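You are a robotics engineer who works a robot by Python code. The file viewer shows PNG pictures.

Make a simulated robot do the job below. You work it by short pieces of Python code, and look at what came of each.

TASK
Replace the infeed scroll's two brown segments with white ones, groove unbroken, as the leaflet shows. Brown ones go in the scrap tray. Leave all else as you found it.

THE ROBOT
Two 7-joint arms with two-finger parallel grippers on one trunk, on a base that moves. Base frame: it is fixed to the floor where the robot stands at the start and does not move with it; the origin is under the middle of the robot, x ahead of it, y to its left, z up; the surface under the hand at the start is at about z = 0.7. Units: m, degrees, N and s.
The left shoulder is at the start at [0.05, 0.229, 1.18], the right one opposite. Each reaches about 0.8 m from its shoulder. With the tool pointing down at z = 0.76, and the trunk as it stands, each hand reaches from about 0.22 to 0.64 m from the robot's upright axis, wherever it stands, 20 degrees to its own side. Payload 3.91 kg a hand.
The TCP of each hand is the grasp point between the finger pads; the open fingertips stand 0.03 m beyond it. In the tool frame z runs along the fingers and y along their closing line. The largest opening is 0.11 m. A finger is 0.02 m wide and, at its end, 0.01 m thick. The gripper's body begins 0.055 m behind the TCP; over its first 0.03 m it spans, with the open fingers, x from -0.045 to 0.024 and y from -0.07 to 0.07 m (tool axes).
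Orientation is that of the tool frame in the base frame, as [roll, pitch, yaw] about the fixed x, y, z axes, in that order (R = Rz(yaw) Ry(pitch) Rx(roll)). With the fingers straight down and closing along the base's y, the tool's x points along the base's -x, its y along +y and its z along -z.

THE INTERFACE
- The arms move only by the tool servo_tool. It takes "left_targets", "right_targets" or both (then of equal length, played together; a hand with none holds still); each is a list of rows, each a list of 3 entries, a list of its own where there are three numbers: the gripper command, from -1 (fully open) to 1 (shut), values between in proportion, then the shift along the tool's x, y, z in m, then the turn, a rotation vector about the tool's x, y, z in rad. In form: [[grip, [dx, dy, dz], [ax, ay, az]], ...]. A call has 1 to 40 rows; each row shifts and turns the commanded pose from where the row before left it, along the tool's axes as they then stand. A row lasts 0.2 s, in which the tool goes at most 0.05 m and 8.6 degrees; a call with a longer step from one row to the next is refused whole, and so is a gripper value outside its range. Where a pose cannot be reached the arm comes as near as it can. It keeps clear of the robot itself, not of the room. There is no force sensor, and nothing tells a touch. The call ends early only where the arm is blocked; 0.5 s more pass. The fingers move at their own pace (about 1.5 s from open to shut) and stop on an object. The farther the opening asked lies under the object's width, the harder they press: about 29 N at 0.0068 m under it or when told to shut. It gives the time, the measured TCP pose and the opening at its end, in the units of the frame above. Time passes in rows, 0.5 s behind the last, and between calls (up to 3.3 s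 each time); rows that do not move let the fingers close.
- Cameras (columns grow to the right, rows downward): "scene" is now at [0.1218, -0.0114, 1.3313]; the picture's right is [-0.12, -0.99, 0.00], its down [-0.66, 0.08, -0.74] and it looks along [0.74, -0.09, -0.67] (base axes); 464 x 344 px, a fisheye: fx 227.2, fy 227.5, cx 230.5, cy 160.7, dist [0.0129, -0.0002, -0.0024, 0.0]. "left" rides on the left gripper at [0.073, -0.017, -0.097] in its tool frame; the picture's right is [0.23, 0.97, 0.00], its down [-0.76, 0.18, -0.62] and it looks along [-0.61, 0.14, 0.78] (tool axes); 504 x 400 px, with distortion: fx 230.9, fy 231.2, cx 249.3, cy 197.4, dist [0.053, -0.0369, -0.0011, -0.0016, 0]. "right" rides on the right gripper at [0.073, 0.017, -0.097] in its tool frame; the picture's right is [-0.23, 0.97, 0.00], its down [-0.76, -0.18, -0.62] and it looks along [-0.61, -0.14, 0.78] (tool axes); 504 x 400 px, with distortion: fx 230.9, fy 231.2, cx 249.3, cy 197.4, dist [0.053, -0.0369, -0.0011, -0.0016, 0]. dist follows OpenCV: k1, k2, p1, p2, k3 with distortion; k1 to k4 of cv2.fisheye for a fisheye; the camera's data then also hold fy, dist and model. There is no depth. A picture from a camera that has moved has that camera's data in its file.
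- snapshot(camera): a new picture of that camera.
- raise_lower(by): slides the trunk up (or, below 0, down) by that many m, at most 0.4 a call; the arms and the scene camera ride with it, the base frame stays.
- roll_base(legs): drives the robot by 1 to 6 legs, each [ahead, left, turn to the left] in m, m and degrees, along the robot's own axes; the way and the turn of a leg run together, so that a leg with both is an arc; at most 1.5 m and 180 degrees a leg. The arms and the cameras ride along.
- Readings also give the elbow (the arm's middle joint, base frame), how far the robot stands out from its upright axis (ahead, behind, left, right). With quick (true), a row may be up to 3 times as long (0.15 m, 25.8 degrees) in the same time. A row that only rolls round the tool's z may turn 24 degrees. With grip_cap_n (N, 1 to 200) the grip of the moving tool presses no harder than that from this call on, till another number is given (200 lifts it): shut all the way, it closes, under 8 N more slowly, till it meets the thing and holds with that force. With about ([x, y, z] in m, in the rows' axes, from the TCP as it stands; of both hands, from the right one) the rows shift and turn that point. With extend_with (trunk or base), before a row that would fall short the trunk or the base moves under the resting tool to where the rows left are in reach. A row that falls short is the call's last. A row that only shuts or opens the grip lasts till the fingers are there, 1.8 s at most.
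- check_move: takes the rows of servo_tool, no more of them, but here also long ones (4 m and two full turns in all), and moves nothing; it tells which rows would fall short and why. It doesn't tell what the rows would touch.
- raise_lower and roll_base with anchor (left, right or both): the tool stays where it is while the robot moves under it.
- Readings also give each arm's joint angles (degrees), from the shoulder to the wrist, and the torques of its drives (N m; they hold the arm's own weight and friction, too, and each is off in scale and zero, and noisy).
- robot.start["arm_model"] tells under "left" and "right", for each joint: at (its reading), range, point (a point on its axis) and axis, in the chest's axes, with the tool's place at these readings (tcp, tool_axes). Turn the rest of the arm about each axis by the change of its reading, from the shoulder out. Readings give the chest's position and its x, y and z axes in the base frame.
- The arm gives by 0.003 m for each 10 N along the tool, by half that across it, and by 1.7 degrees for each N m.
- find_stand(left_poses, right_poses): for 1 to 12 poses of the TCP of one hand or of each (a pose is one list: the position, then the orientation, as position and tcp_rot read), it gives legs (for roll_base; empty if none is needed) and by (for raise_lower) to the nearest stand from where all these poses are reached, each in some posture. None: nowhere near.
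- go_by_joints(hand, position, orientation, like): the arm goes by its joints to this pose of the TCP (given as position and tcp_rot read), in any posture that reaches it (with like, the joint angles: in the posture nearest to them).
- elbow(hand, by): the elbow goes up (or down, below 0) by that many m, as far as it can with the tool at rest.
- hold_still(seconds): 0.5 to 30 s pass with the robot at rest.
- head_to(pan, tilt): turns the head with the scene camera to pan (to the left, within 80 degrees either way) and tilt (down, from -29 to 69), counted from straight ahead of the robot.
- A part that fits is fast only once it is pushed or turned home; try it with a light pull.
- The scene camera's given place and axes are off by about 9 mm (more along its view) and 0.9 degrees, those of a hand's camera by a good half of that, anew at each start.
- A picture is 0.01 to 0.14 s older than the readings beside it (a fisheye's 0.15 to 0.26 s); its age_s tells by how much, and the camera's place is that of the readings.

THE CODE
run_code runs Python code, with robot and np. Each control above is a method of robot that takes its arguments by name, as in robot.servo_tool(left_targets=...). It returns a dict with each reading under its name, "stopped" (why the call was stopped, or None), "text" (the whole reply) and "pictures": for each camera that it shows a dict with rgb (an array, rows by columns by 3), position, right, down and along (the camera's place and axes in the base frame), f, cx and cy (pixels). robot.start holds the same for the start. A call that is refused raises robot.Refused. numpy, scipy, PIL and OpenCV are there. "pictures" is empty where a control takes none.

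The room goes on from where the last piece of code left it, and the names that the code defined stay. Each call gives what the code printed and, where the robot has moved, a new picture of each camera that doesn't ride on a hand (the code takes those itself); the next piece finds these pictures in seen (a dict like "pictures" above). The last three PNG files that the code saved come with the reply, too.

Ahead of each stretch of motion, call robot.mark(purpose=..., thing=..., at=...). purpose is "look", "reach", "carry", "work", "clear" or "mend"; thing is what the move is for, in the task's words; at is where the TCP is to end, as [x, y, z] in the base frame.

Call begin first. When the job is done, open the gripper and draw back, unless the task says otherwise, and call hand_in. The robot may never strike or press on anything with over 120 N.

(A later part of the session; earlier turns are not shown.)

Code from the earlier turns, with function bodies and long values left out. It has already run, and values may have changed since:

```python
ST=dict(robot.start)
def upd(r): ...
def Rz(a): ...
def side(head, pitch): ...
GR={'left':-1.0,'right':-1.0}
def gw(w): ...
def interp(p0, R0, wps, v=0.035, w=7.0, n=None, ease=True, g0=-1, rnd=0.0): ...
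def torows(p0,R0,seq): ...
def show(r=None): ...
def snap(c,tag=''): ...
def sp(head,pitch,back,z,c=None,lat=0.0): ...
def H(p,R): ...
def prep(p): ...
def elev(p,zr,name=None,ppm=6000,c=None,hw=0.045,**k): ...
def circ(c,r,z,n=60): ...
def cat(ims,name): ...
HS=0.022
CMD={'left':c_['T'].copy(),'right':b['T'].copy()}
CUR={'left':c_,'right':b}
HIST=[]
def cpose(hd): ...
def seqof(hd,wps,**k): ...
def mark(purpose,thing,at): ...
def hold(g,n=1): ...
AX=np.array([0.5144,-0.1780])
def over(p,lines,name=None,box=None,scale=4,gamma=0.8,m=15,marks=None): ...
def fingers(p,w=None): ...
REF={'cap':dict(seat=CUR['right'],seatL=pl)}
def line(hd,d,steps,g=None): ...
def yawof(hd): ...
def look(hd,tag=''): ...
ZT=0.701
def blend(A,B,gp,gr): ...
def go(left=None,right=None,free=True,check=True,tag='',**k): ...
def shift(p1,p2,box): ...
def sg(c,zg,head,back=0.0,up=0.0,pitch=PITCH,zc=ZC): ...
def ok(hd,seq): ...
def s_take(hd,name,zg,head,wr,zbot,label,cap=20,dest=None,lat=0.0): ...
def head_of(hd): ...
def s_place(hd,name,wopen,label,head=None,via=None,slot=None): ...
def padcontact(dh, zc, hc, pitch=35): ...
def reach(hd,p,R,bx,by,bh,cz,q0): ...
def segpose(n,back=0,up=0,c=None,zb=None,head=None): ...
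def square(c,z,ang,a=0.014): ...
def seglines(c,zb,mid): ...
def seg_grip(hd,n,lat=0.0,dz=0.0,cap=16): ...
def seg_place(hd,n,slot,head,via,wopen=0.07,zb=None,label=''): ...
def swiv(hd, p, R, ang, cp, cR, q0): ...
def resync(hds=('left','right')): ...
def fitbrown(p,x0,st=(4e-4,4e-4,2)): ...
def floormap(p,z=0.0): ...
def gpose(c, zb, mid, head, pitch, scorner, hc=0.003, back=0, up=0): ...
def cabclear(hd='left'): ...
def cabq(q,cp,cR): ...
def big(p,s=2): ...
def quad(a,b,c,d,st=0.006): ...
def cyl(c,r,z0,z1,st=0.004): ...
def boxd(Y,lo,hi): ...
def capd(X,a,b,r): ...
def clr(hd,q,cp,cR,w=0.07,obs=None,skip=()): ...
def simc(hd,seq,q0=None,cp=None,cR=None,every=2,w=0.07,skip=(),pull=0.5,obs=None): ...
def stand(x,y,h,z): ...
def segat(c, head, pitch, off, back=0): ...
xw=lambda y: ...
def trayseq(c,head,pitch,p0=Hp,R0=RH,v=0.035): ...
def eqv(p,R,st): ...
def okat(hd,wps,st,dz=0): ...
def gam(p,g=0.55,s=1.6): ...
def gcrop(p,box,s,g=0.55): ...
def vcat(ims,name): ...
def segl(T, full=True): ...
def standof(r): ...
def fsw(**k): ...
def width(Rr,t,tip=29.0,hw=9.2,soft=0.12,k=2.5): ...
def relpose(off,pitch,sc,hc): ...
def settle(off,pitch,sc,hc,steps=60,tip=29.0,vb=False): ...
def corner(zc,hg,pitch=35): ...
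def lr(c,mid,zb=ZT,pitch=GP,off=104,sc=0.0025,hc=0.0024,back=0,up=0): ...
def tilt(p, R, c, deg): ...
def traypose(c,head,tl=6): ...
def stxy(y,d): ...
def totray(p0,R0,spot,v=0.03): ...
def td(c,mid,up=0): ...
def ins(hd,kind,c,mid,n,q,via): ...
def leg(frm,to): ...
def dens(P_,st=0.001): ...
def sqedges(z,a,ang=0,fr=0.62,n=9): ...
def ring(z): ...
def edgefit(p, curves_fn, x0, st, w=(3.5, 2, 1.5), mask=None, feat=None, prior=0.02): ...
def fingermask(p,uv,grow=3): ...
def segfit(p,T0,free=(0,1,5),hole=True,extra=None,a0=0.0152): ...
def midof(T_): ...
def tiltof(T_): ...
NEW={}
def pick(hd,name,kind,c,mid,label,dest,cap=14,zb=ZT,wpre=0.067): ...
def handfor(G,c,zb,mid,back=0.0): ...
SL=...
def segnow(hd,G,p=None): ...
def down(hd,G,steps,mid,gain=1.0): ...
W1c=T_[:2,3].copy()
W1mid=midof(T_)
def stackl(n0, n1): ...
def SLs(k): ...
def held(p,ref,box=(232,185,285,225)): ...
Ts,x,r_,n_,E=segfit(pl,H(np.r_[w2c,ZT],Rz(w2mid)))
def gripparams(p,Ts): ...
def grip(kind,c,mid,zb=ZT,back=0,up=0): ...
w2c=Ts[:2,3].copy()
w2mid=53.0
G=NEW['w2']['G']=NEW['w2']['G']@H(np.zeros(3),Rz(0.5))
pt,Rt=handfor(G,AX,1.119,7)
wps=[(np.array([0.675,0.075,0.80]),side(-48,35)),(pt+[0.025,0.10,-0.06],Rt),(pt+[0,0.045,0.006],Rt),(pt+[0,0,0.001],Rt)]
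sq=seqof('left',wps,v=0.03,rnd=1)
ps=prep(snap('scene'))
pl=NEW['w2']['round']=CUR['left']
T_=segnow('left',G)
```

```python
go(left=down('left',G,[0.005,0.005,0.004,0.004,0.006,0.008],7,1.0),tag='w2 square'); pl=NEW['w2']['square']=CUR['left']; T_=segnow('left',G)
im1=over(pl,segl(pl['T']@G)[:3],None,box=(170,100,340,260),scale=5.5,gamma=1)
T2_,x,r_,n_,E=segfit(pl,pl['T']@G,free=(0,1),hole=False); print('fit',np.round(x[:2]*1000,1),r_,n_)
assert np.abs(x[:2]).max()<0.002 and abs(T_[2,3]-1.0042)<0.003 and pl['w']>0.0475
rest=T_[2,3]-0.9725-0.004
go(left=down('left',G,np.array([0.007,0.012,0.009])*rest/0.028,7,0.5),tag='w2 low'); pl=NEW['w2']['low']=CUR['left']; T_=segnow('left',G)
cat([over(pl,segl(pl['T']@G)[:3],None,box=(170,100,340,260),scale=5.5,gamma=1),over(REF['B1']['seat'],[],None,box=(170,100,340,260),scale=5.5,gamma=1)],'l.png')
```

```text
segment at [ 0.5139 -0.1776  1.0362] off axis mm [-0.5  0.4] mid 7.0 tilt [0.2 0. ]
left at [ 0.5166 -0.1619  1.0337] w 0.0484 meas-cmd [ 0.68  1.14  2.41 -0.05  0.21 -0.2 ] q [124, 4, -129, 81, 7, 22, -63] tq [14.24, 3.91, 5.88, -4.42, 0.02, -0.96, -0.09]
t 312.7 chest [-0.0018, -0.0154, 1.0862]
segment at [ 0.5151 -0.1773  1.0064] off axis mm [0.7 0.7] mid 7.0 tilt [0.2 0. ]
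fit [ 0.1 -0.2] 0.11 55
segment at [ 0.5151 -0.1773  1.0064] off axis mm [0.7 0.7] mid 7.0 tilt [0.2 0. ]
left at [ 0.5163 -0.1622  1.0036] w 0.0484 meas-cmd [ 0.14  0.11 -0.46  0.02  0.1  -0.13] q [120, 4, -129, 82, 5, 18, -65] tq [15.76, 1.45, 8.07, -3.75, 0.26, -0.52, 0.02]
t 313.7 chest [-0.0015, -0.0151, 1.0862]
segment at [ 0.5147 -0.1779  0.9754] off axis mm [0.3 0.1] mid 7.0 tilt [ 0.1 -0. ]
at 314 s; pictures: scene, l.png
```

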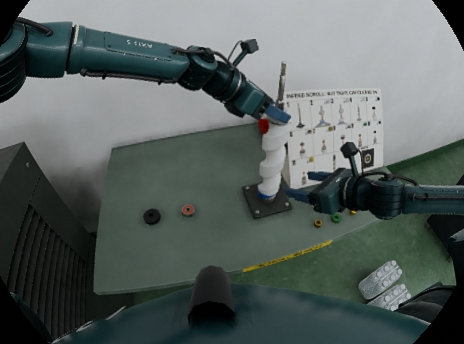

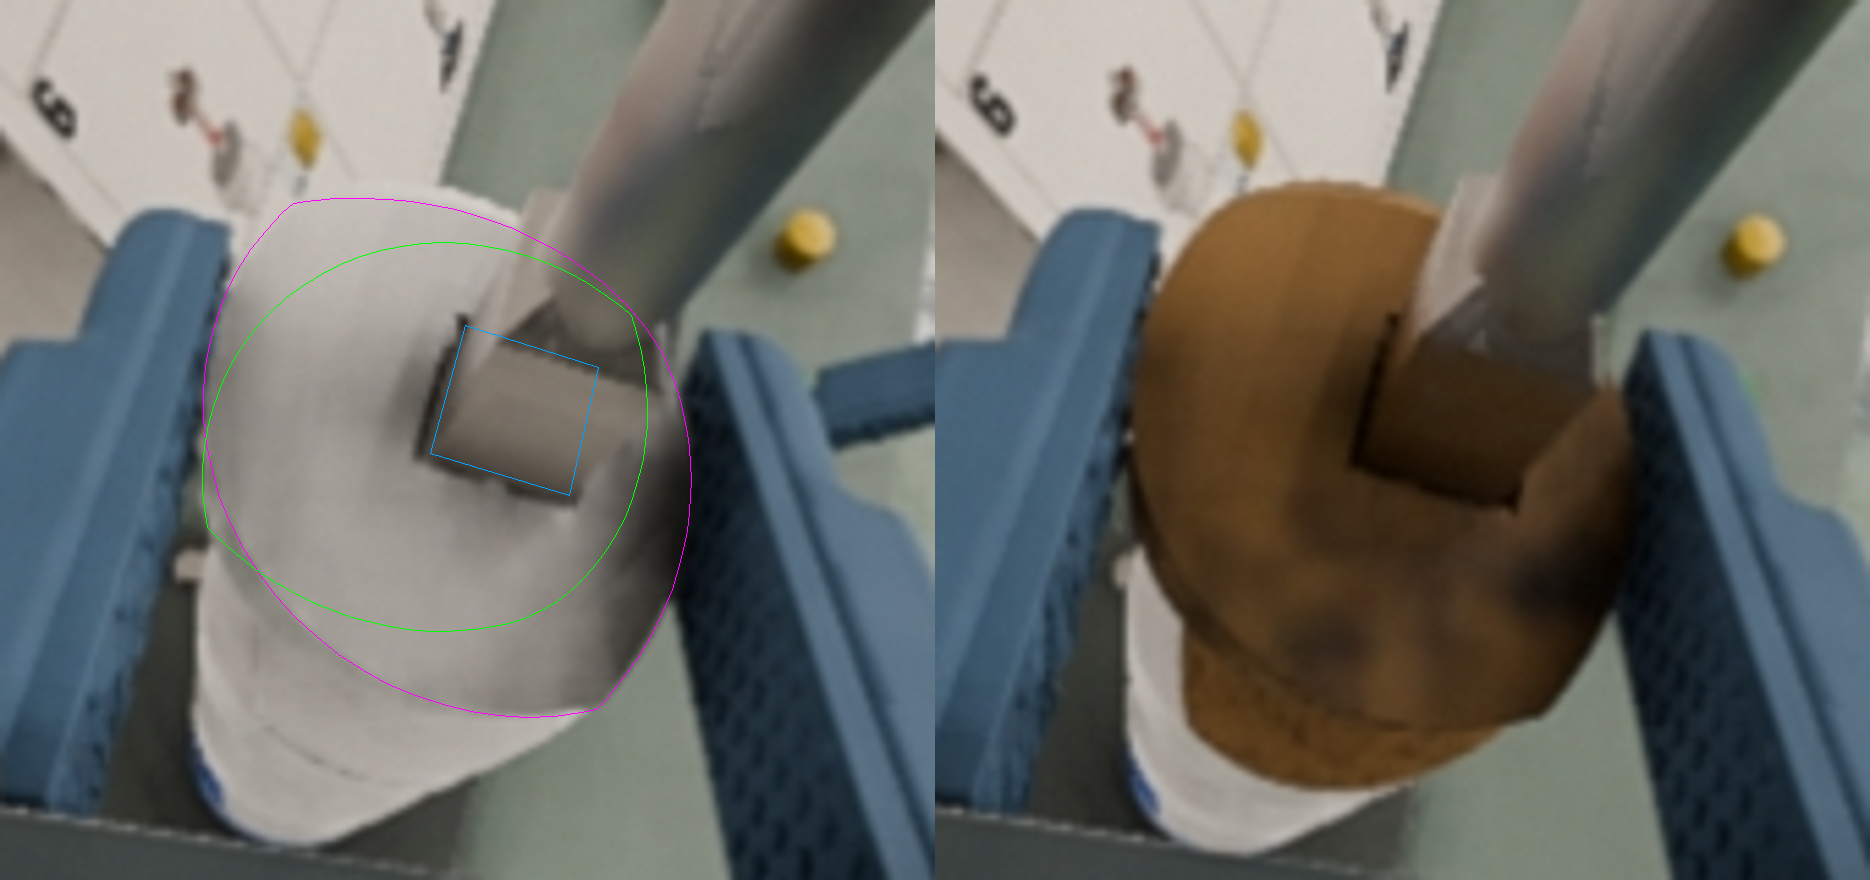

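```python
go(left=line('left',(0,0,-1),[0.0022,0.0016])+hold(GR['left'])+hold(gw(0.072)),tag='w2 seat',free=False); NEW['w2']['free']=CUR['left']
p0,R0=cpose('left'); u=np.array([np.cos(np.radians(-77)),np.sin(np.radians(-77)),0]); pw,Rw=sp(-72,28,0.12,1.005)
mark('clear','white segment on the shaft',pw)
sq=seqof('left',[(p0-R0[:,2]*0.015-u*0.04,R0),(pw,Rw)],v=0.03,rnd=0.5); simc('left',sq,every=2)
go(left=torows(*cpose('left'),sq),tag='w2 clear'); pl=NEW['w2']['clear']=CUR['left']
cat([elev(pl,(0.88,1.03),None,ppm=7000,gamma=1.2,hw=0.05),elev(pl,(0.88,1.03),None,ppm=7000,gamma=1.2,hw=0.05,lines=stackl(0,3))],'l.png')
T_,x,r_,n_,E=segfit(pl,H(np.r_[AX,0.9725],Rz(7)),free=(2,5),hole=False); print(T_[:3,3],midof(T_),r_,n_)
```

```text
left at [ 0.5163 -0.1622  0.9998] w 0.0721 meas-cmd [ 0.09 -0.13 -1.67 -0.15 -0.06 -0.08] q [120, 4, -128, 82, 5, 18, -65] tq [14.84, 2.09, 8.05, -3.21, 0.22, -0.36, -0.03]
t 314.9 chest [-0.0014, -0.0152, 1.0862]
0 [ 0.513 -0.149  1.002] [121, 7, -129, 85, 3, 17, -65] err 0.0 el [0.33 0.23 1.23]
2 [ 0.497 -0.099  1.008] [123, 17, -128, 97, 0, 14, -66] err 0.0 el [0.31 0.29 1.24]
4 [ 0.477 -0.064  1.005] [121, 28, -126, 108, -3, 5, -68] err 0.0 el [0.3  0.34 1.22]
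worst {'scroll': (0.048, 'fing', 0), 'shaft': (0.022, 'fing', 0), 'leaflet': (0.138, 'fing', 0), 'tray': (0.319, 'fing', 0), 'cab': (0.16, 'upper', 4), 'wall': (0.34, 'body', 0), 'table': (0.29, 'body', 4)}
left at [ 0.4774 -0.0642  1.0038] w 0.0721 meas-cmd [ 0.22 -0.63 -2.03 -0.07 -0.12 -0.03] q [120, 27, -126, 107, 0, 5, -71] tq [13.05, -0.39, 9.06, -2.63, 0.02, -0.2, -0.07]
t 316.4 chest [-0.0015, -0.0153, 1.0862]
[ 0.5144 -0.178   0.9729] 11.440880791784046 0.23 138
at 316 s; pictures: scene, l.png
```

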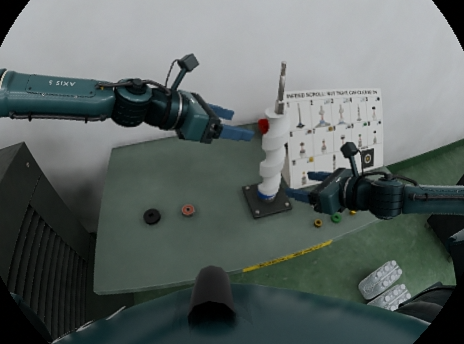

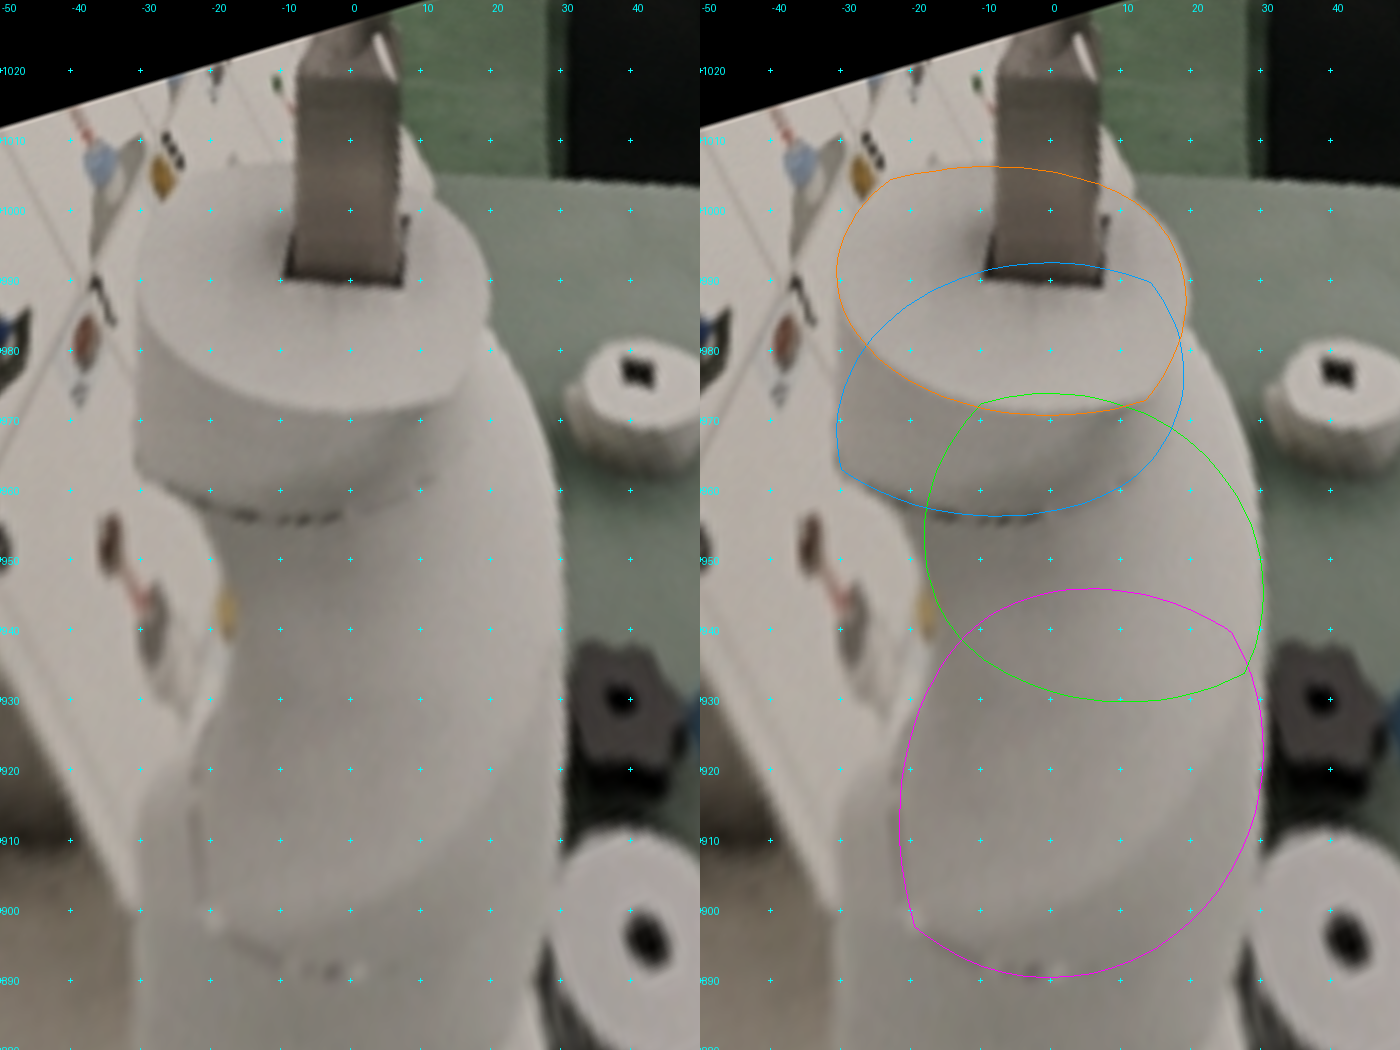

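```python
pk,Rk=grip('L',W1c,W1mid); ph_,_=grip('L',W1c,W1mid,back=0.005,up=0.018)
mark('reach','top white segment',pk)
r=upd(robot.raise_lower(by=0.178)); print(r['stopped']); resync()
for hd in('left','right'): CMD[hd]=blend(CMD[hd],CUR[hd]['Tm'],1,0.5)
show()
sqr=seqof('right',[(np.array([0.425,-0.40,0.90]),side(10,35),gw(0.07)),(ph_+[-0.008,0.004,0.03],Rk),(ph_,Rk)],v=0.036,rnd=0.8); qr=simc('right',sqr,every=3); print(ok('right',sqr))
DC=np.array([0.4905,0.1625]); print(REF['disc']['off'],REF['bearing']['off'])
pd,Rd=sg(DC,ZT+REF['disc']['off'],-45,back=0.01,up=0.05)
sql=seqof('left',[(np.array([0.48,0.05,1.0]),side(-58,33)),(pd+[0,-0.005,0.03],Rd,gw(0.07)),(pd,Rd,gw(0.07))],v=0.04,rnd=1); q=simc('left',sql,every=2); print(ok('left',sql))
```

```text
None
left moved [  0.62  -0.5  176.74   0.01  -0.05  -0.02]
right moved [ -0.33  -0.28 176.48  -0.01   0.01  -0.01]
left [ 0.4781 -0.065   1.1807] [-179.9  -62.   -72. ] w 0.0721 q [ 121.   27. -126.  107.    2.    5.  -73.] el [0.3  0.33 1.39]
right [ 0.4137 -0.2362  1.0406] [179.9 -58.   30. ] w 0.0719 q [  74.   80. -103.  135.   12.  -30. -113.] el [ 0.11 -0.55  1.24]
t 319.2 stopped None chest [-0.0012, -0.0158, 1.2623] [-0.0054, -0.0178, -0.9]
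0 [ 0.415 -0.25   1.029] [72, 81, -102, 134, 9, -28, -110] err 0.0 el [ 0.1  -0.55  1.24]
3 [ 0.42 -0.33  0.96] [59, 83, -100, 123, -15, -24, -88] err 0.0 el [ 0.09 -0.55  1.23]
6 [ 0.426 -0.409  0.891] [47, 80, -96, 107, -38, -23, -61] err 0.0 el [ 0.09 -0.55  1.21]
9 [ 0.434 -0.485  0.817] [36, 72, -91, 85, -64, -22, -30] err 0.0 el [ 0.11 -0.54  1.17]
12 [ 0.447 -0.53   0.748] [34, 59, -94, 59, -88, -24, 0] err 0.0 el [ 0.14 -0.5   1.11]
worst {'scroll': (0.092, 'fing', 2), 'shaft': (0.085, 'fing', 0), 'leaflet': (0.083, 'fing', 12), 'tray': (0.304, 'fing', 12), 'cab': (0.647, 'fing', 0), 'wall': (0.466, 'fing', 0), 'table': (0.042, 'body', 12)}
OK
0.027509806839794315 0.028110466213201457
0 [ 0.478 -0.054  1.164] [119, 29, -127, 109, 1, 3, -74] err 0.0 el [0.3  0.34 1.39]
2 [ 0.479 -0.013  1.099] [111, 35, -130, 112, -2, -4, -78] err 0.0 el [0.3  0.37 1.35]
4 [0.48  0.029 1.034] [101, 41, -130, 112, -7, -8, -82] err 0.0 el [0.3 0.4 1.3]
6 [0.479 0.072 0.969] [88, 47, -125, 109, -13, -10, -86] err 0.0 el [0.28 0.42 1.24]
8 [0.476 0.116 0.906] [71, 53, -114, 103, -21, -9, -87] err 0.0 el [0.24 0.44 1.19]
10 [0.473 0.16  0.842] [48, 54, -95, 94, -31, -4, -88] err 0.0 el [0.2  0.45 1.13]
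12 [0.472 0.181 0.79 ] [31, 50, -76, 83, -35, 3, -94] err 0.0 el [0.17 0.44 1.08]
worst {'scroll': (0.168, 'fing', 4), 'shaft': (0.106, 'fing', 0), 'leaflet': (0.296, 'fing', 1), 'tray': (0.451, 'fing', 5), 'cab': (0.006, 'fore', 12), 'wall': (0.352, 'fing', 12), 'table': (0.084, 'body', 12)}
OK
at 319 s; pictures: scene
```

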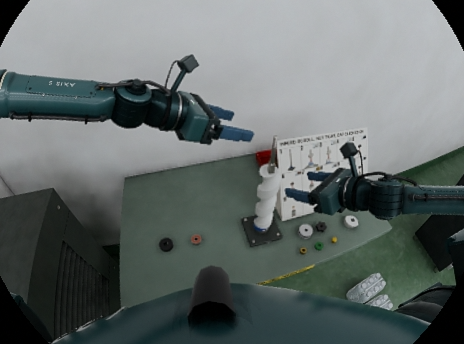

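```python
for i in(41,46): p=HIST[i]; print(p['tag'],p['q'].round(),cabq(p['q'],p['chest'],np.eye(3)))
def dg(c,zb,head,pitch,sc=0.003,hc=0.002,back=0,up=0):
    th=np.radians(pitch); zc=0.03-(sc+0.0094*np.sin(th))/np.cos(th); zg=hc+(0.03-zc)*np.sin(th)+0.0094*np.cos(th)
    return sg(c,zb+zg,head,back,up,pitch=pitch,zc=zc)
for head,pitch in((-45,50),(-30,45),(-20,40),(-20,48),(-10,45)):
    pd,Rd=dg(DC,ZT,head,pitch); pt,Rt=dg(AX,1.118,head-17,pitch); print('==',head,pitch)
    s_=seqof('left',[(np.array([0.48,0.04,1.0]),side(-45,40)),(pd+[0,-0.005,0.06],Rd),(pd,Rd)],v=0.04,rnd=1); q=simc('left',s_,every=0)
    s2=interp(pd,Rd,[(pd+[0,0,0.04],Rd),(pt+[-0.02,0.08,-0.04],Rt),(pt,Rt),(pt-[0,0,0.1],Rt)],v=0.035,rnd=1); q=simc('left',s2,q,every=0,skip=('scroll','shaft'))
```

```text
bearing low [  39.   26.  -91.   61. -138.   -5.   12.] 0.107
disc low/W1 hover [  39.   38.  -95.   65. -127.  -12.    6.] 0.068
== -45 50
13 [0.484 0.169 0.732] [55, 38, -114, 71, -11, -3, -95] err 0.0 el [0.26 0.39 1.11]
worst {'scroll': (0.152, 'fing', 5), 'shaft': (0.104, 'fing', 0), 'leaflet': (0.296, 'fing', 1), 'tray': (0.44, 'fing', 7), 'cab': (0.059, 'fore', 13), 'wall': (0.343, 'fing', 13), 'table': (0.044, 'body', 13)}
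19 [ 0.51  -0.17   1.049] [119, -15, -145, 81, -2, 7, -37] err 0.0 el [0.32 0.12 1.39]
worst {'leaflet': (0.154, 'fing', 19), 'tray': (0.355, 'fing', 19), 'cab': (0.064, 'fore', 0), 'wall': (0.343, 'fing', 0), 'table': (0.062, 'body', 0)}
== -30 45
13 [0.48  0.168 0.731] [49, 39, -108, 76, -27, -18, -74] err 0.0 el [0.24 0.39 1.09]
worst {'scroll': (0.152, 'fing', 5), 'shaft': (0.104, 'fing', 0), 'leaflet': (0.296, 'fing', 1), 'tray': (0.435, 'fing', 8), 'cab': (0.047, 'fore', 13), 'wall': (0.351, 'fing', 12), 'table': (0.037, 'body', 13)}
19 [ 0.507 -0.17   1.048] [93, 4, -108, 88, 54, -41, -120] err 0.0 el [0.36 0.21 1.27]
worst {'leaflet': (0.165, 'fing', 19), 'tray': (0.363, 'fing', 19), 'cab': (0.051, 'fore', 0), 'wall': (0.351, 'fing', 0), 'table': (0.054, 'body', 0)}
== -20 40
13 [0.477 0.167 0.729] [47, 37, -111, 77, -33, -32, -61] err 0.0 el [0.24 0.38 1.08]
worst {'scroll': (0.152, 'fing', 5), 'shaft': (0.104, 'fing', 0), 'leaflet': (0.296, 'fing', 1), 'tray': (0.432, 'fing', 8), 'cab': (0.045, 'upper', 13), 'wall': (0.358, 'fing', 7), 'table': (0.029, 'body', 13)}
19 [ 0.503 -0.17   1.046] [84, 4, -100, 91, 36, -54, -108] err 0.0 el [0.36 0.21 1.23]
worst {'leaflet': (0.175, 'fing', 19), 'tray': (0.368, 'fing', 19), 'cab': (0.049, 'upper', 0), 'wall': (0.358, 'fing', 0), 'table': (0.047, 'body', 0)}
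== -20 48
13 [0.481 0.166 0.732] [54, 36, -115, 79, -13, -29, -74] err 0.0 el [0.26 0.38 1.1 ]
worst {'scroll': (0.151, 'fing', 5), 'shaft': (0.104, 'fing', 0), 'leaflet': (0.296, 'fing', 1), 'tray': (0.431, 'fing', 8), 'cab': (0.064, 'upper', 13), 'wall': (0.356, 'fing', 12), 'table': (0.041, 'body', 13)}
19 [ 0.506 -0.172  1.049] [88, 2, -100, 86, 51, -55, -116] err 0.0 el [0.36 0.2  1.25]
worst {'leaflet': (0.172, 'fing', 19), 'tray': (0.368, 'fing', 19), 'cab': (0.068, 'fore', 0), 'wall': (0.356, 'fing', 0), 'table': (0.059, 'body', 0)}
== -10 45
13 [0.479 0.165 0.731] [52, 34, -115, 79, -14, -40, -66] err 0.0 el [0.26 0.37 1.09]
worst {'scroll': (0.151, 'fing', 5), 'shaft': (0.104, 'fing', 0), 'leaflet': (0.296, 'fing', 1), 'tray': (0.427, 'fing', 8), 'cab': (0.062, 'upper', 13), 'wall': (0.359, 'fing', 6), 'table': (0.037, 'body', 13)}
19 [ 0.504 -0.173  1.048] [83, 0, -97, 87, 40, -66, -106] err 0.0 el [0.36 0.19 1.22]
worst {'leaflet': (0.179, 'fing', 19), 'tray': (0.374, 'fing', 19), 'cab': (0.063, 'upper', 0), 'wall': (0.364, 'fing', 0), 'table': (0.054, 'body', 0)}
at 319 s; pictures: none, as the robot has not moved
```

```python
DP=46; pd,Rd=dg(DC,ZT,-22,DP,back=0.004,up=0.022)
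sql=seqof('left',[(np.array([0.48,0.04,1.0]),side(-45,40)),(pd+[0,-0.005,0.04],Rd,gw(0.07)),(pd,Rd,gw(0.07))],v=0.04,rnd=1); q=simc('left',sql,every=0)
go(left=torows(*cpose('left'),sql),right=torows(*cpose('right'),sqr),tag='W1 hover2'); pr=CUR['right']; pl=CUR['left']; print(ST['left_elbow'],cabclear())
Ts,x,r_,n_,E=segfit(pr,H(np.r_[W1c,ZT],Rz(W1mid))); print(Ts[:3,3],midof(Ts),r_,n_)
def ringfit(p,c,z,r,sq=None,a0=0.015,freez=False):
    # a round part's top edge, and its square hole if it has one
    def cur(x):
        zz_=x[5] if freez else z
        C=[circ(x[:2],x[2],zz_)]
        if sq is not None: C+=[e+[x[0],x[1],0] for e in sqedges(zz_,x[4],x[3])]
        return C
    return edgefit(p,cur,[c[0],c[1],r,sq or 0,a0,z],[0.001,0.001,0.0005,3,0.001,0.001],w=(4,2.5,1.5),mask=lambda uv,x:fingermask(p,uv))[:3]
x,r_,n_=ringfit(pl,DC,0.7125,0.0245,24); print(x,r_,n_)
cat([over(pr,segl(Ts)+fingers(pr),None,box=(165,100,345,260),scale=5,gamma=1),over(pl,[circ(x[:2],x[2],0.7125),square(x[:2],0.7125,x[3],x[4])],None,box=(165,100,345,260),scale=5,gamma=0.55)],'l.png')
```

```text
13 [0.477 0.168 0.753] [55, 40, -115, 84, -16, -30, -74] err 0.0 el [0.26 0.39 1.11]
worst {'scroll': (0.151, 'fing', 5), 'shaft': (0.104, 'fing', 0), 'leaflet': (0.296, 'fing', 1), 'tray': (0.434, 'fing', 8), 'cab': (0.062, 'fore', 13), 'wall': (0.359, 'fing', 6), 'table': (0.06, 'body', 13)}
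left at [0.4756 0.167  0.752 ] w 0.0706 meas-cmd [-0.98 -1.25 -1.2  -0.16 -0.07 -0.02] q [58, 38, -120, 83, -18, -30, -68] tq [12.08, 1.82, 6.32, 0.56, -0.2, -0.35, -0.09]
right at [ 0.4476 -0.5274  0.7514] w 0.0706 meas-cmd [ 0.97  2.3   3.74 -0.19 -0.13  0.24] q [35, 59, -95, 60, -86, -25, -1] tq [6.58, 8.58, 3.4, -0.27, -0.02, -0.7, -0.06]
t 322.4 chest [-0.002, -0.0152, 1.2642]
[0.2652, 0.3849, 1.1207] 0.122
[ 0.4661 -0.5356  0.701 ] 83.05639357850896 0.26 149
[ 0.4893  0.1656  0.0247 30.0754  0.0138  0.7125] 0.16 84
at 322 s; pictures: scene, l.png
```

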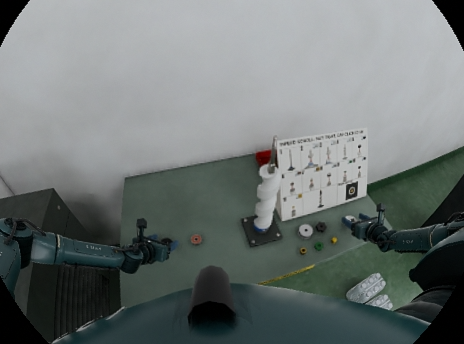

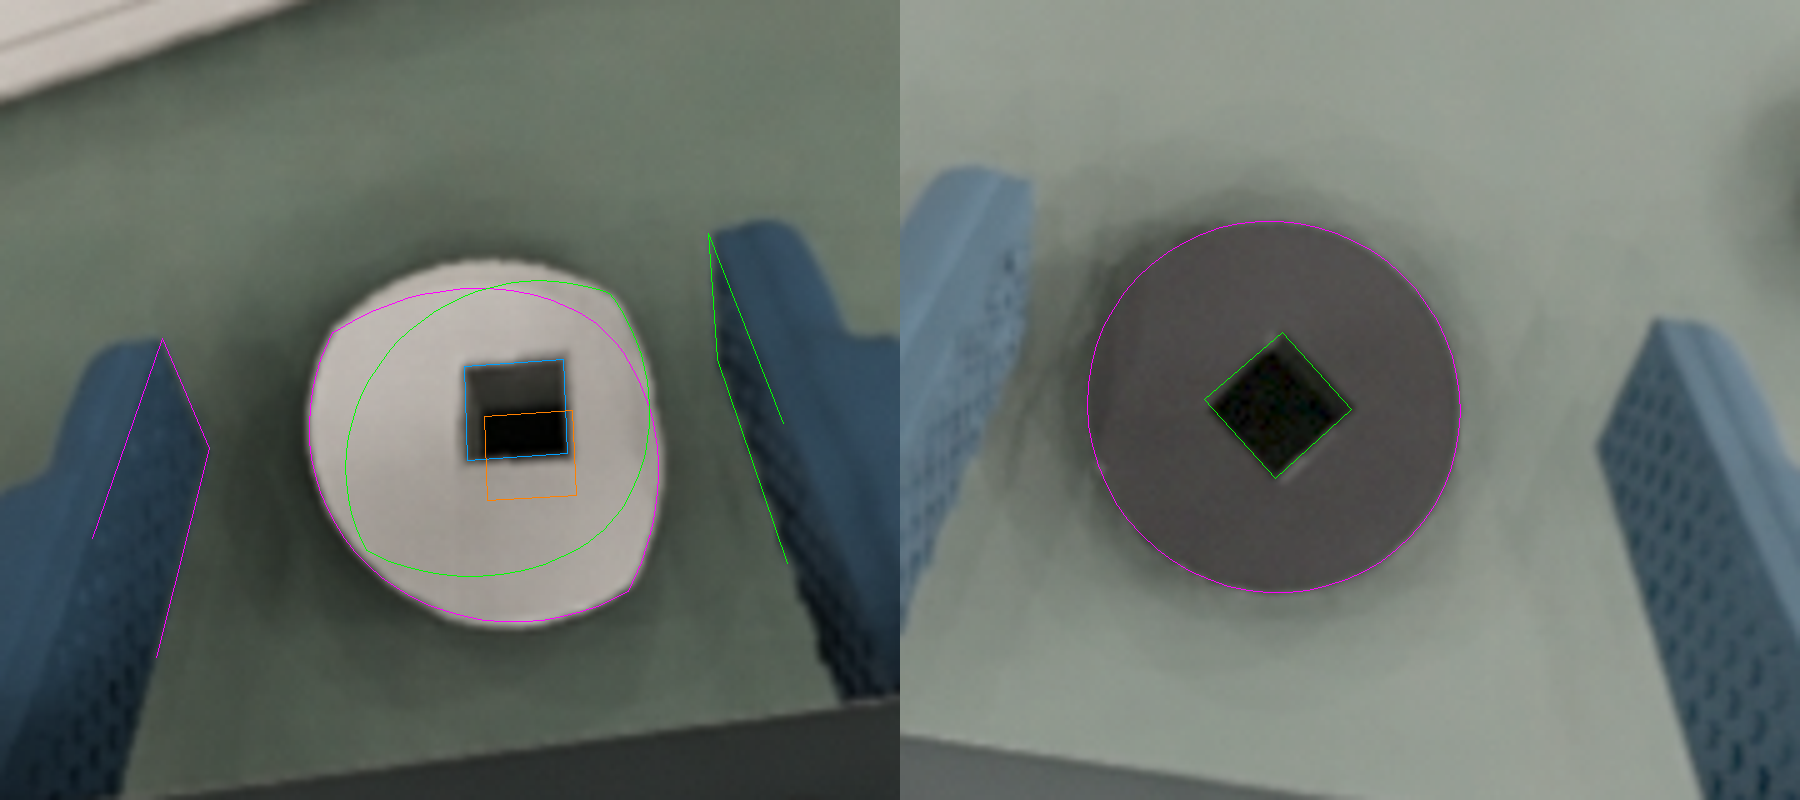

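```python
DC=x[:2].copy(); DA=x[3]; W1c=Ts[:2,3].copy(); W1mid=83.1
pick('right','W1','L',W1c,W1mid,'top white segment back onto the shaft',grip('L',AX,97,0.9945)[0],cap=15)
print(gripparams(NEW['W1']['grip'],NEW['W1']['Ts']))
```

```text
right at [ 0.4518 -0.5299  0.729 ] w 0.0677 meas-cmd [-0.46 -0.74 -2.28 -0.06 -0.08  0.01] q [34, 54, -97, 50, -92, -27, 8] tq [7.61, 7.78, 2.9, -0.8, 0.03, -0.75, -0.05]
t 323.3 chest [-0.0019, -0.0151, 1.2642]
seg [ 0.4652 -0.5362  0.701 ] 83.19704750219877 0.31 163
to go [-0.45  0.14  1.98  0.06  0.08  0.08]
right at [ 0.4514 -0.5297  0.7305] w 0.0487 meas-cmd [ 0.72 -1.41 -2.08 -0.11 -0.12 -0.09] q [34, 54, -97, 50, -92, -27, 8] tq [6.96, 8.29, 2.67, -0.94, -0.03, -0.75, -0.03]
t 324.6 chest [-0.002, -0.0151, 1.2642]
seg in grip [ 0.4652 -0.5375  0.701 ] 79.9149052618031 0.3 113
right at [ 0.4509 -0.5305  0.7514] w 0.0482 meas-cmd [-1.26 -1.75 -2.49 -0.15 -0.08 -0.14] q [35, 59, -95, 58, -88, -25, 1] tq [7.37, 8.37, 3.45, -0.52, -0.07, -0.74, -0.04]
t 325.7 chest [-0.0019, -0.0152, 1.2641]
6dof [ 0.7  0.5 -0.5] [ 2.4 -2.2  1.5] 0.19 114
6dof [ 1.3  0.2 -1.5] [-0.8 -4.6  1.1] 0.18 103
off -81.4 sc 6.0 hc 2.6 | groove side: upper 18.1 lower 18.6 | width 48.6 read 48.7
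at 326 s; pictures: scene, l.png
```

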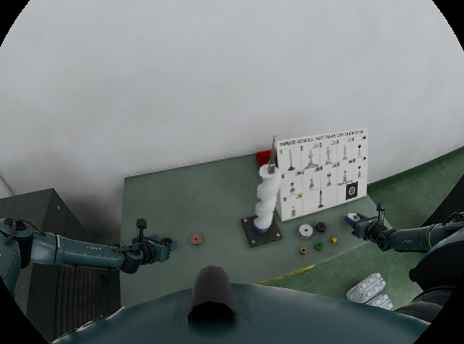

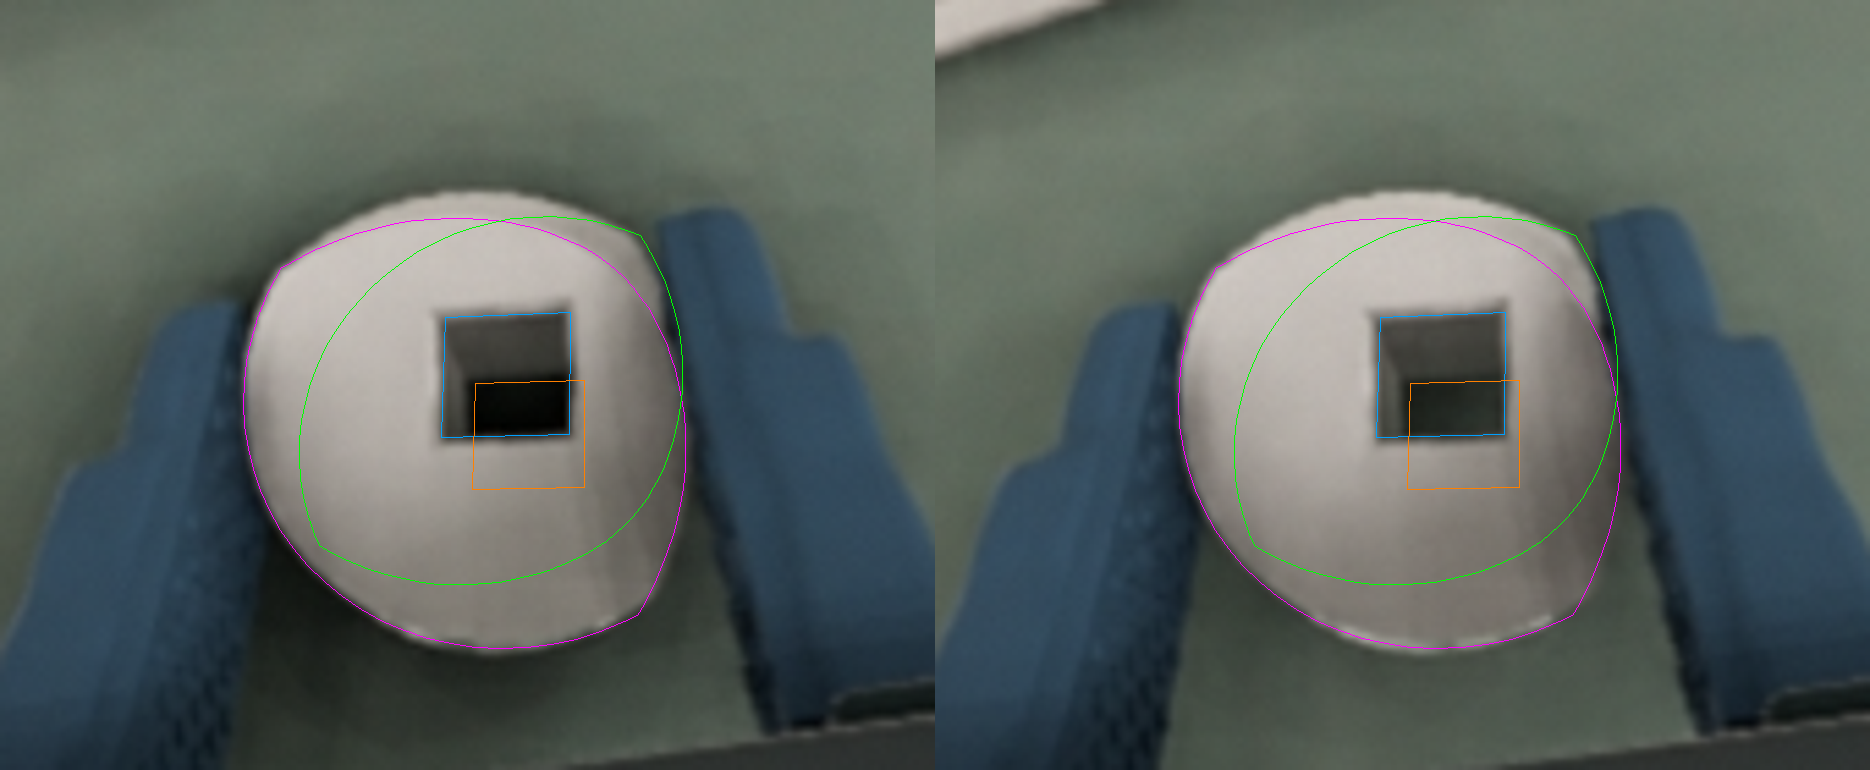

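```python
r=upd(robot.snapshot(camera='right')); print(r['text'][:400])
p2=look('right'); print(p2['w'])
D=NEW['W1']
def holefit(p,T0):
    W=lambda P_,T_:P_@T_[:3,:3].T+T_[:3,3]
    cur=lambda x:[W(e,H(T0[:3,3]+[x[0],x[1],0],Rz(x[2])@T0[:3,:3])) for e in sqedges(HS,x[3],fr=0.7,n=11)]
    x,r_,n_,E=edgefit(p,cur,[0,0,0,0.015],[0.001,0.001,2,0.001],w=(2.5,1.5,1.5)); return np.round(x*[1000,1000,1,1000],2),r_,n_
for p in(D['pre'],): print('pre',holefit(p,H(np.array([0.4652,-0.5362,ZT]),Rz(83.2))))
for p in(D['grip'],D['lift'],p2): print(holefit(p,p['T']@D['G']))
for n in('w1','W2','w2'): print(n,[holefit(NEW[n][k],NEW[n][k]['T']@NEW[n]['G']) for k in('grip','lift')])
cat([gcrop(p,(200,130,310,240),5.8,1.3) for p in(D['grip'],D['lift'],p2)],'l.png')
```

```text
taken
0.0482
pre (array([-0.36,  0.22, -0.3 , 14.44]), 0.12, 44)
(array([-0.14,  0.32,  2.29, 14.33]), 0.13, 43)
(array([-0.22,  0.26,  2.17, 14.48]), 0.14, 44)
(array([-0.23,  0.25,  1.94, 14.52]), 0.14, 44)
w1 [(array([-0.16,  0.17, -0.16, 14.12]), 0.13, 44), (array([-0.15,  0.31, -0.49, 14.07]), 0.14, 44)]
W2 [(array([-0.45, -0.48, -0.39, 14.31]), 0.13, 44), (array([-0.48, -0.46, -1.34, 14.36]), 0.16, 43)]
w2 [(array([-0.27,  0.75,  0.14, 14.31]), 0.12, 44), (array([-0.27,  0.74, -0.01, 14.37]), 0.12, 44)]
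at 326 s; pictures: l.png
```

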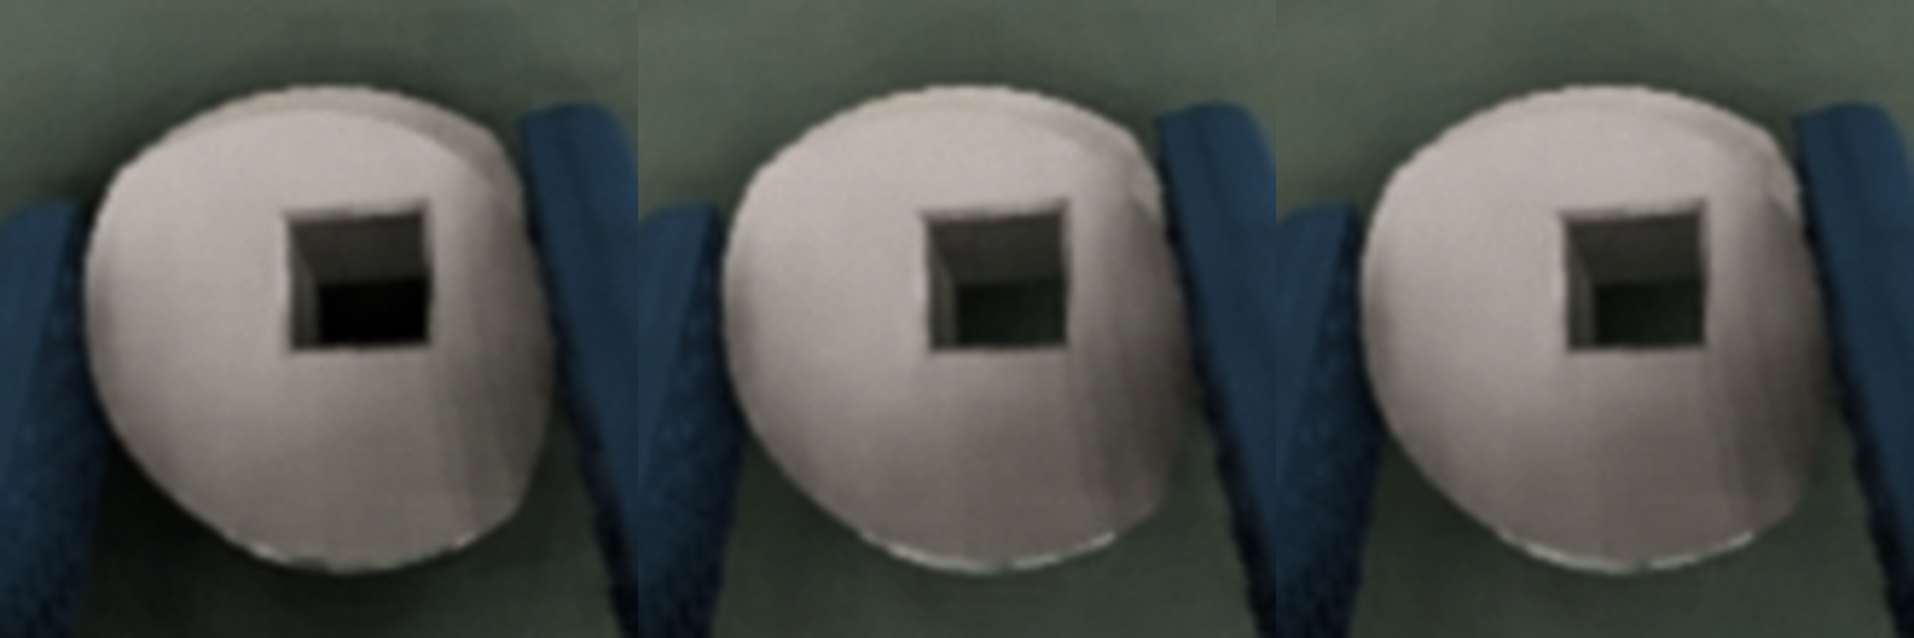

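```python
G=NEW['W1']['G']=NEW['W1']['G']@H(np.zeros(3),Rz(2.2)); pt,Rt=handfor(G,AX,1.120,97)
wps=[(np.array([0.458,-0.51,0.80]),side(1,35)),(np.array([0.492,-0.31,1.10]),side(11,35)),(pt+[0.0,-0.06,0.006],Rt),(pt+[0,0,0.002],Rt)]
sq=seqof('right',wps,v=0.03,rnd=1); simc('right',sq,every=4,w=0.05)
go(right=torows(*cpose('right'),sq),tag='W1 over'); pr=NEW['W1']['over']=CUR['right']; segnow('right',G); print(holefit(pr,pr['T']@G))
ps=prep(snap('scene'))
cat([over(pr,SLs(3)+segl(pr['T']@G),None,box=(170,110,340,270),scale=5.5,gamma=1),over(ps,SL[:2]+segl(pr['T']@G)[:2],None,box=(240,100,320,180),scale=10,gamma=0.8)],'l.png')
```

```text
0 [ 0.453 -0.525  0.765] [35, 61, -94, 63, -85, -23, -4] err 0.0 el [ 0.14 -0.51  1.13]
4 [ 0.466 -0.465  0.867] [50, 74, -99, 92, -44, -19, -48] err 0.0 el [ 0.12 -0.54  1.2 ]
8 [ 0.477 -0.399  0.966] [71, 80, -107, 111, -1, -24, -91] err 0.0 el [ 0.1  -0.55  1.24]
12 [ 0.488 -0.333  1.065] [84, 80, -102, 123, 29, -37, -115] err 0.0 el [ 0.11 -0.55  1.25]
16 [ 0.499 -0.247  1.143] [92, 68, -95, 128, 42, -53, -117] err 0.0 el [ 0.17 -0.53  1.27]
19 [ 0.5   -0.175  1.149] [92, 55, -93, 128, 38, -63, -108] err 0.0 el [ 0.24 -0.49  1.27]
worst {'scroll': (0.132, 'fing', 10), 'shaft': (0.015, 'fing', 17), 'leaflet': (0.087, 'fing', 0), 'tray': (0.298, 'fing', 1), 'cab': (0.599, 'body', 19), 'wall': (0.386, 'fing', 19), 'table': (0.059, 'body', 0)}
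right at [ 0.5015 -0.1749  1.151 ] w 0.0482 meas-cmd [1.47 0.32 1.71 0.08 0.07 0.13] q [100, 54, -102, 127, 39, -60, -104] tq [9.51, -0.73, 6.42, -0.78, -0.83, 0.26, -0.06]
t 330.1 chest [-0.0013, -0.0152, 1.2616]
segment at [ 0.5158 -0.1777  1.1236] off axis mm [1.4 0.3] mid 97.1 tilt [ 0. -0.]
(array([-0.46,  0.1 ,  0.8 , 14.97]), 0.12, 44)
at 330 s; pictures: scene, l.png
```

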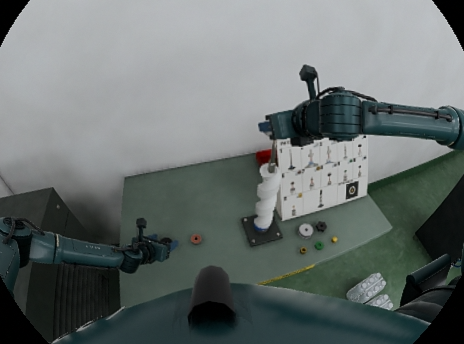

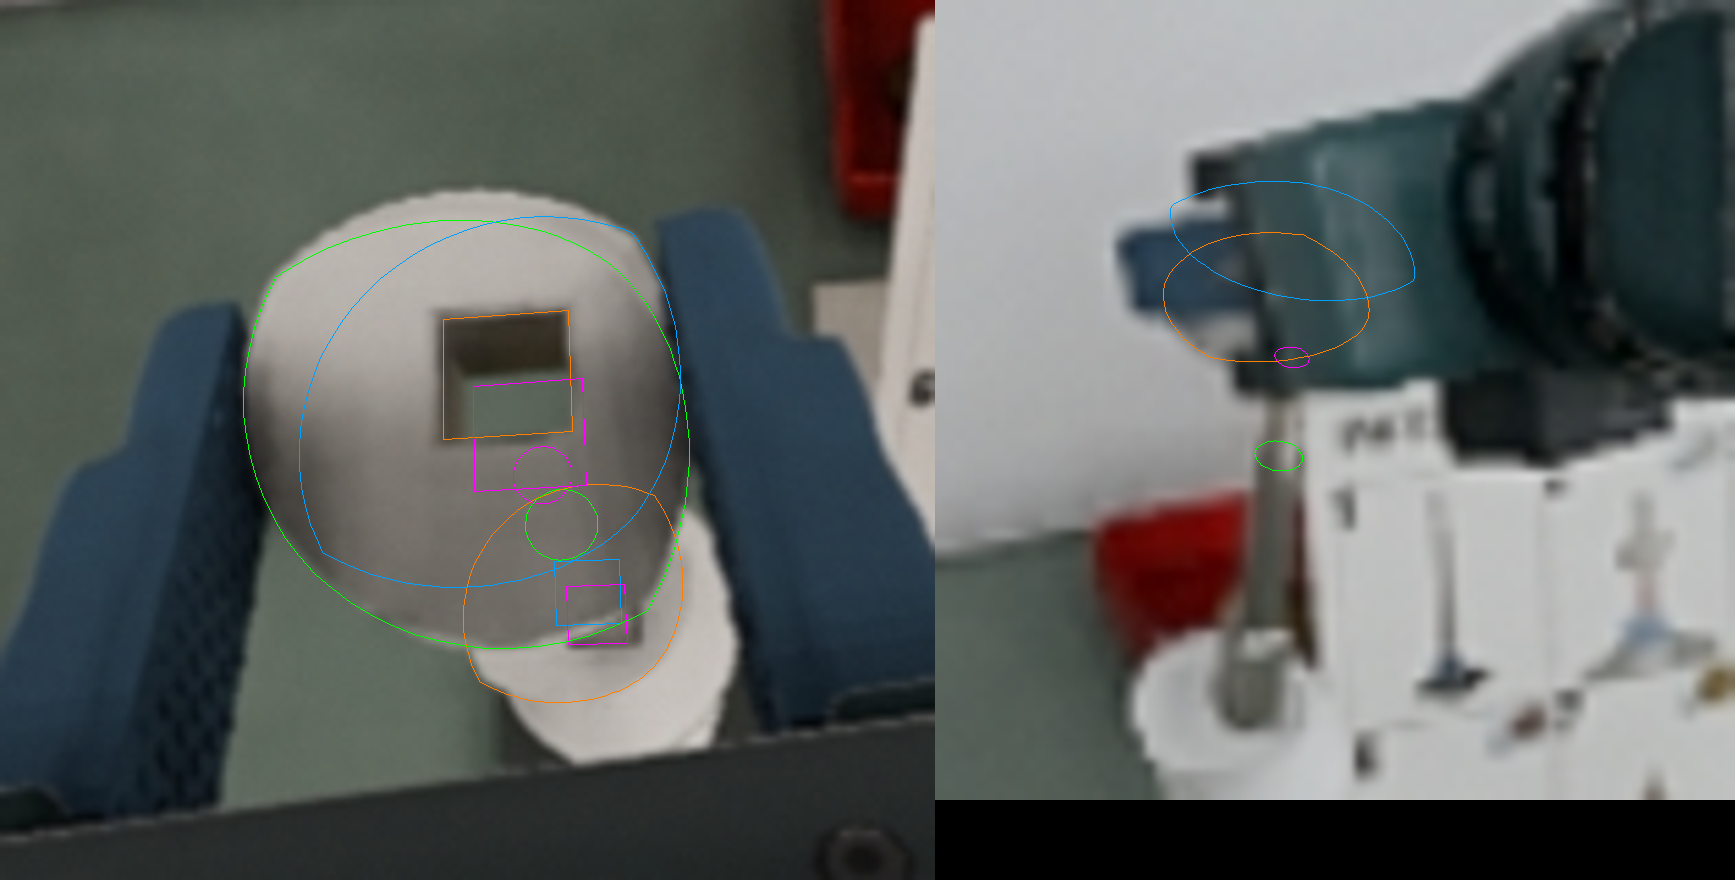

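```python
def down(hd,G,steps,mid,gain=1.0,off=(0,0)):
    T_=segnow(hd,G); p0,R0=cpose(hd); d=np.r_[(AX+np.array(off)-T_[:2,3])*gain,0]; a_=0 if mid is None else ((mid-midof(T_)+180)%360-180)*gain
    M=Rz(a_); c=T_[:3,3]; p1=c+d+M@(p0-c); z=0; sq=[]
    for s in steps: z+=s; sq.append((p1-[0,0,z],M@R0,GR[hd]))
    return torows(p0,R0,sq)
go(right=down('right',G,[0.005,0.007,0.009,0.014,0.016,0.015,0.012,0.008],97,0.8,(0.0002,-0.0005)),tag='W1 round'); pr=NEW['W1']['round']=CUR['right']; T_=segnow('right',G)
over(pr,segl(pr['T']@G)+[circ(AX,0.0057,T_[2,3]+HS),circ(AX,0.0057,1.081),circ(AX,0.004,1.110)],'l.png',box=(170,90,340,250),scale=7,gamma=1)
```

```text
segment at [ 0.5158 -0.1777  1.1236] off axis mm [1.4 0.3] mid 97.1 tilt [ 0. -0.]
right at [ 0.5    -0.1768  1.0639] w 0.0482 meas-cmd [-0.9  -1.98 -1.88  0.05  0.07  0.27] q [87, 54, -106, 125, 21, -57, -97] tq [9.91, -0.55, 6.01, 0.61, -0.78, -0.03, -0.01]
t 332.1 chest [-0.0013, -0.0151, 1.2616]
segment at [ 0.514 -0.18   1.036] off axis mm [-0.4 -2. ] mid 97.1 tilt [ 0.1 -0. ]
at 332 s; pictures: scene, l.png
```

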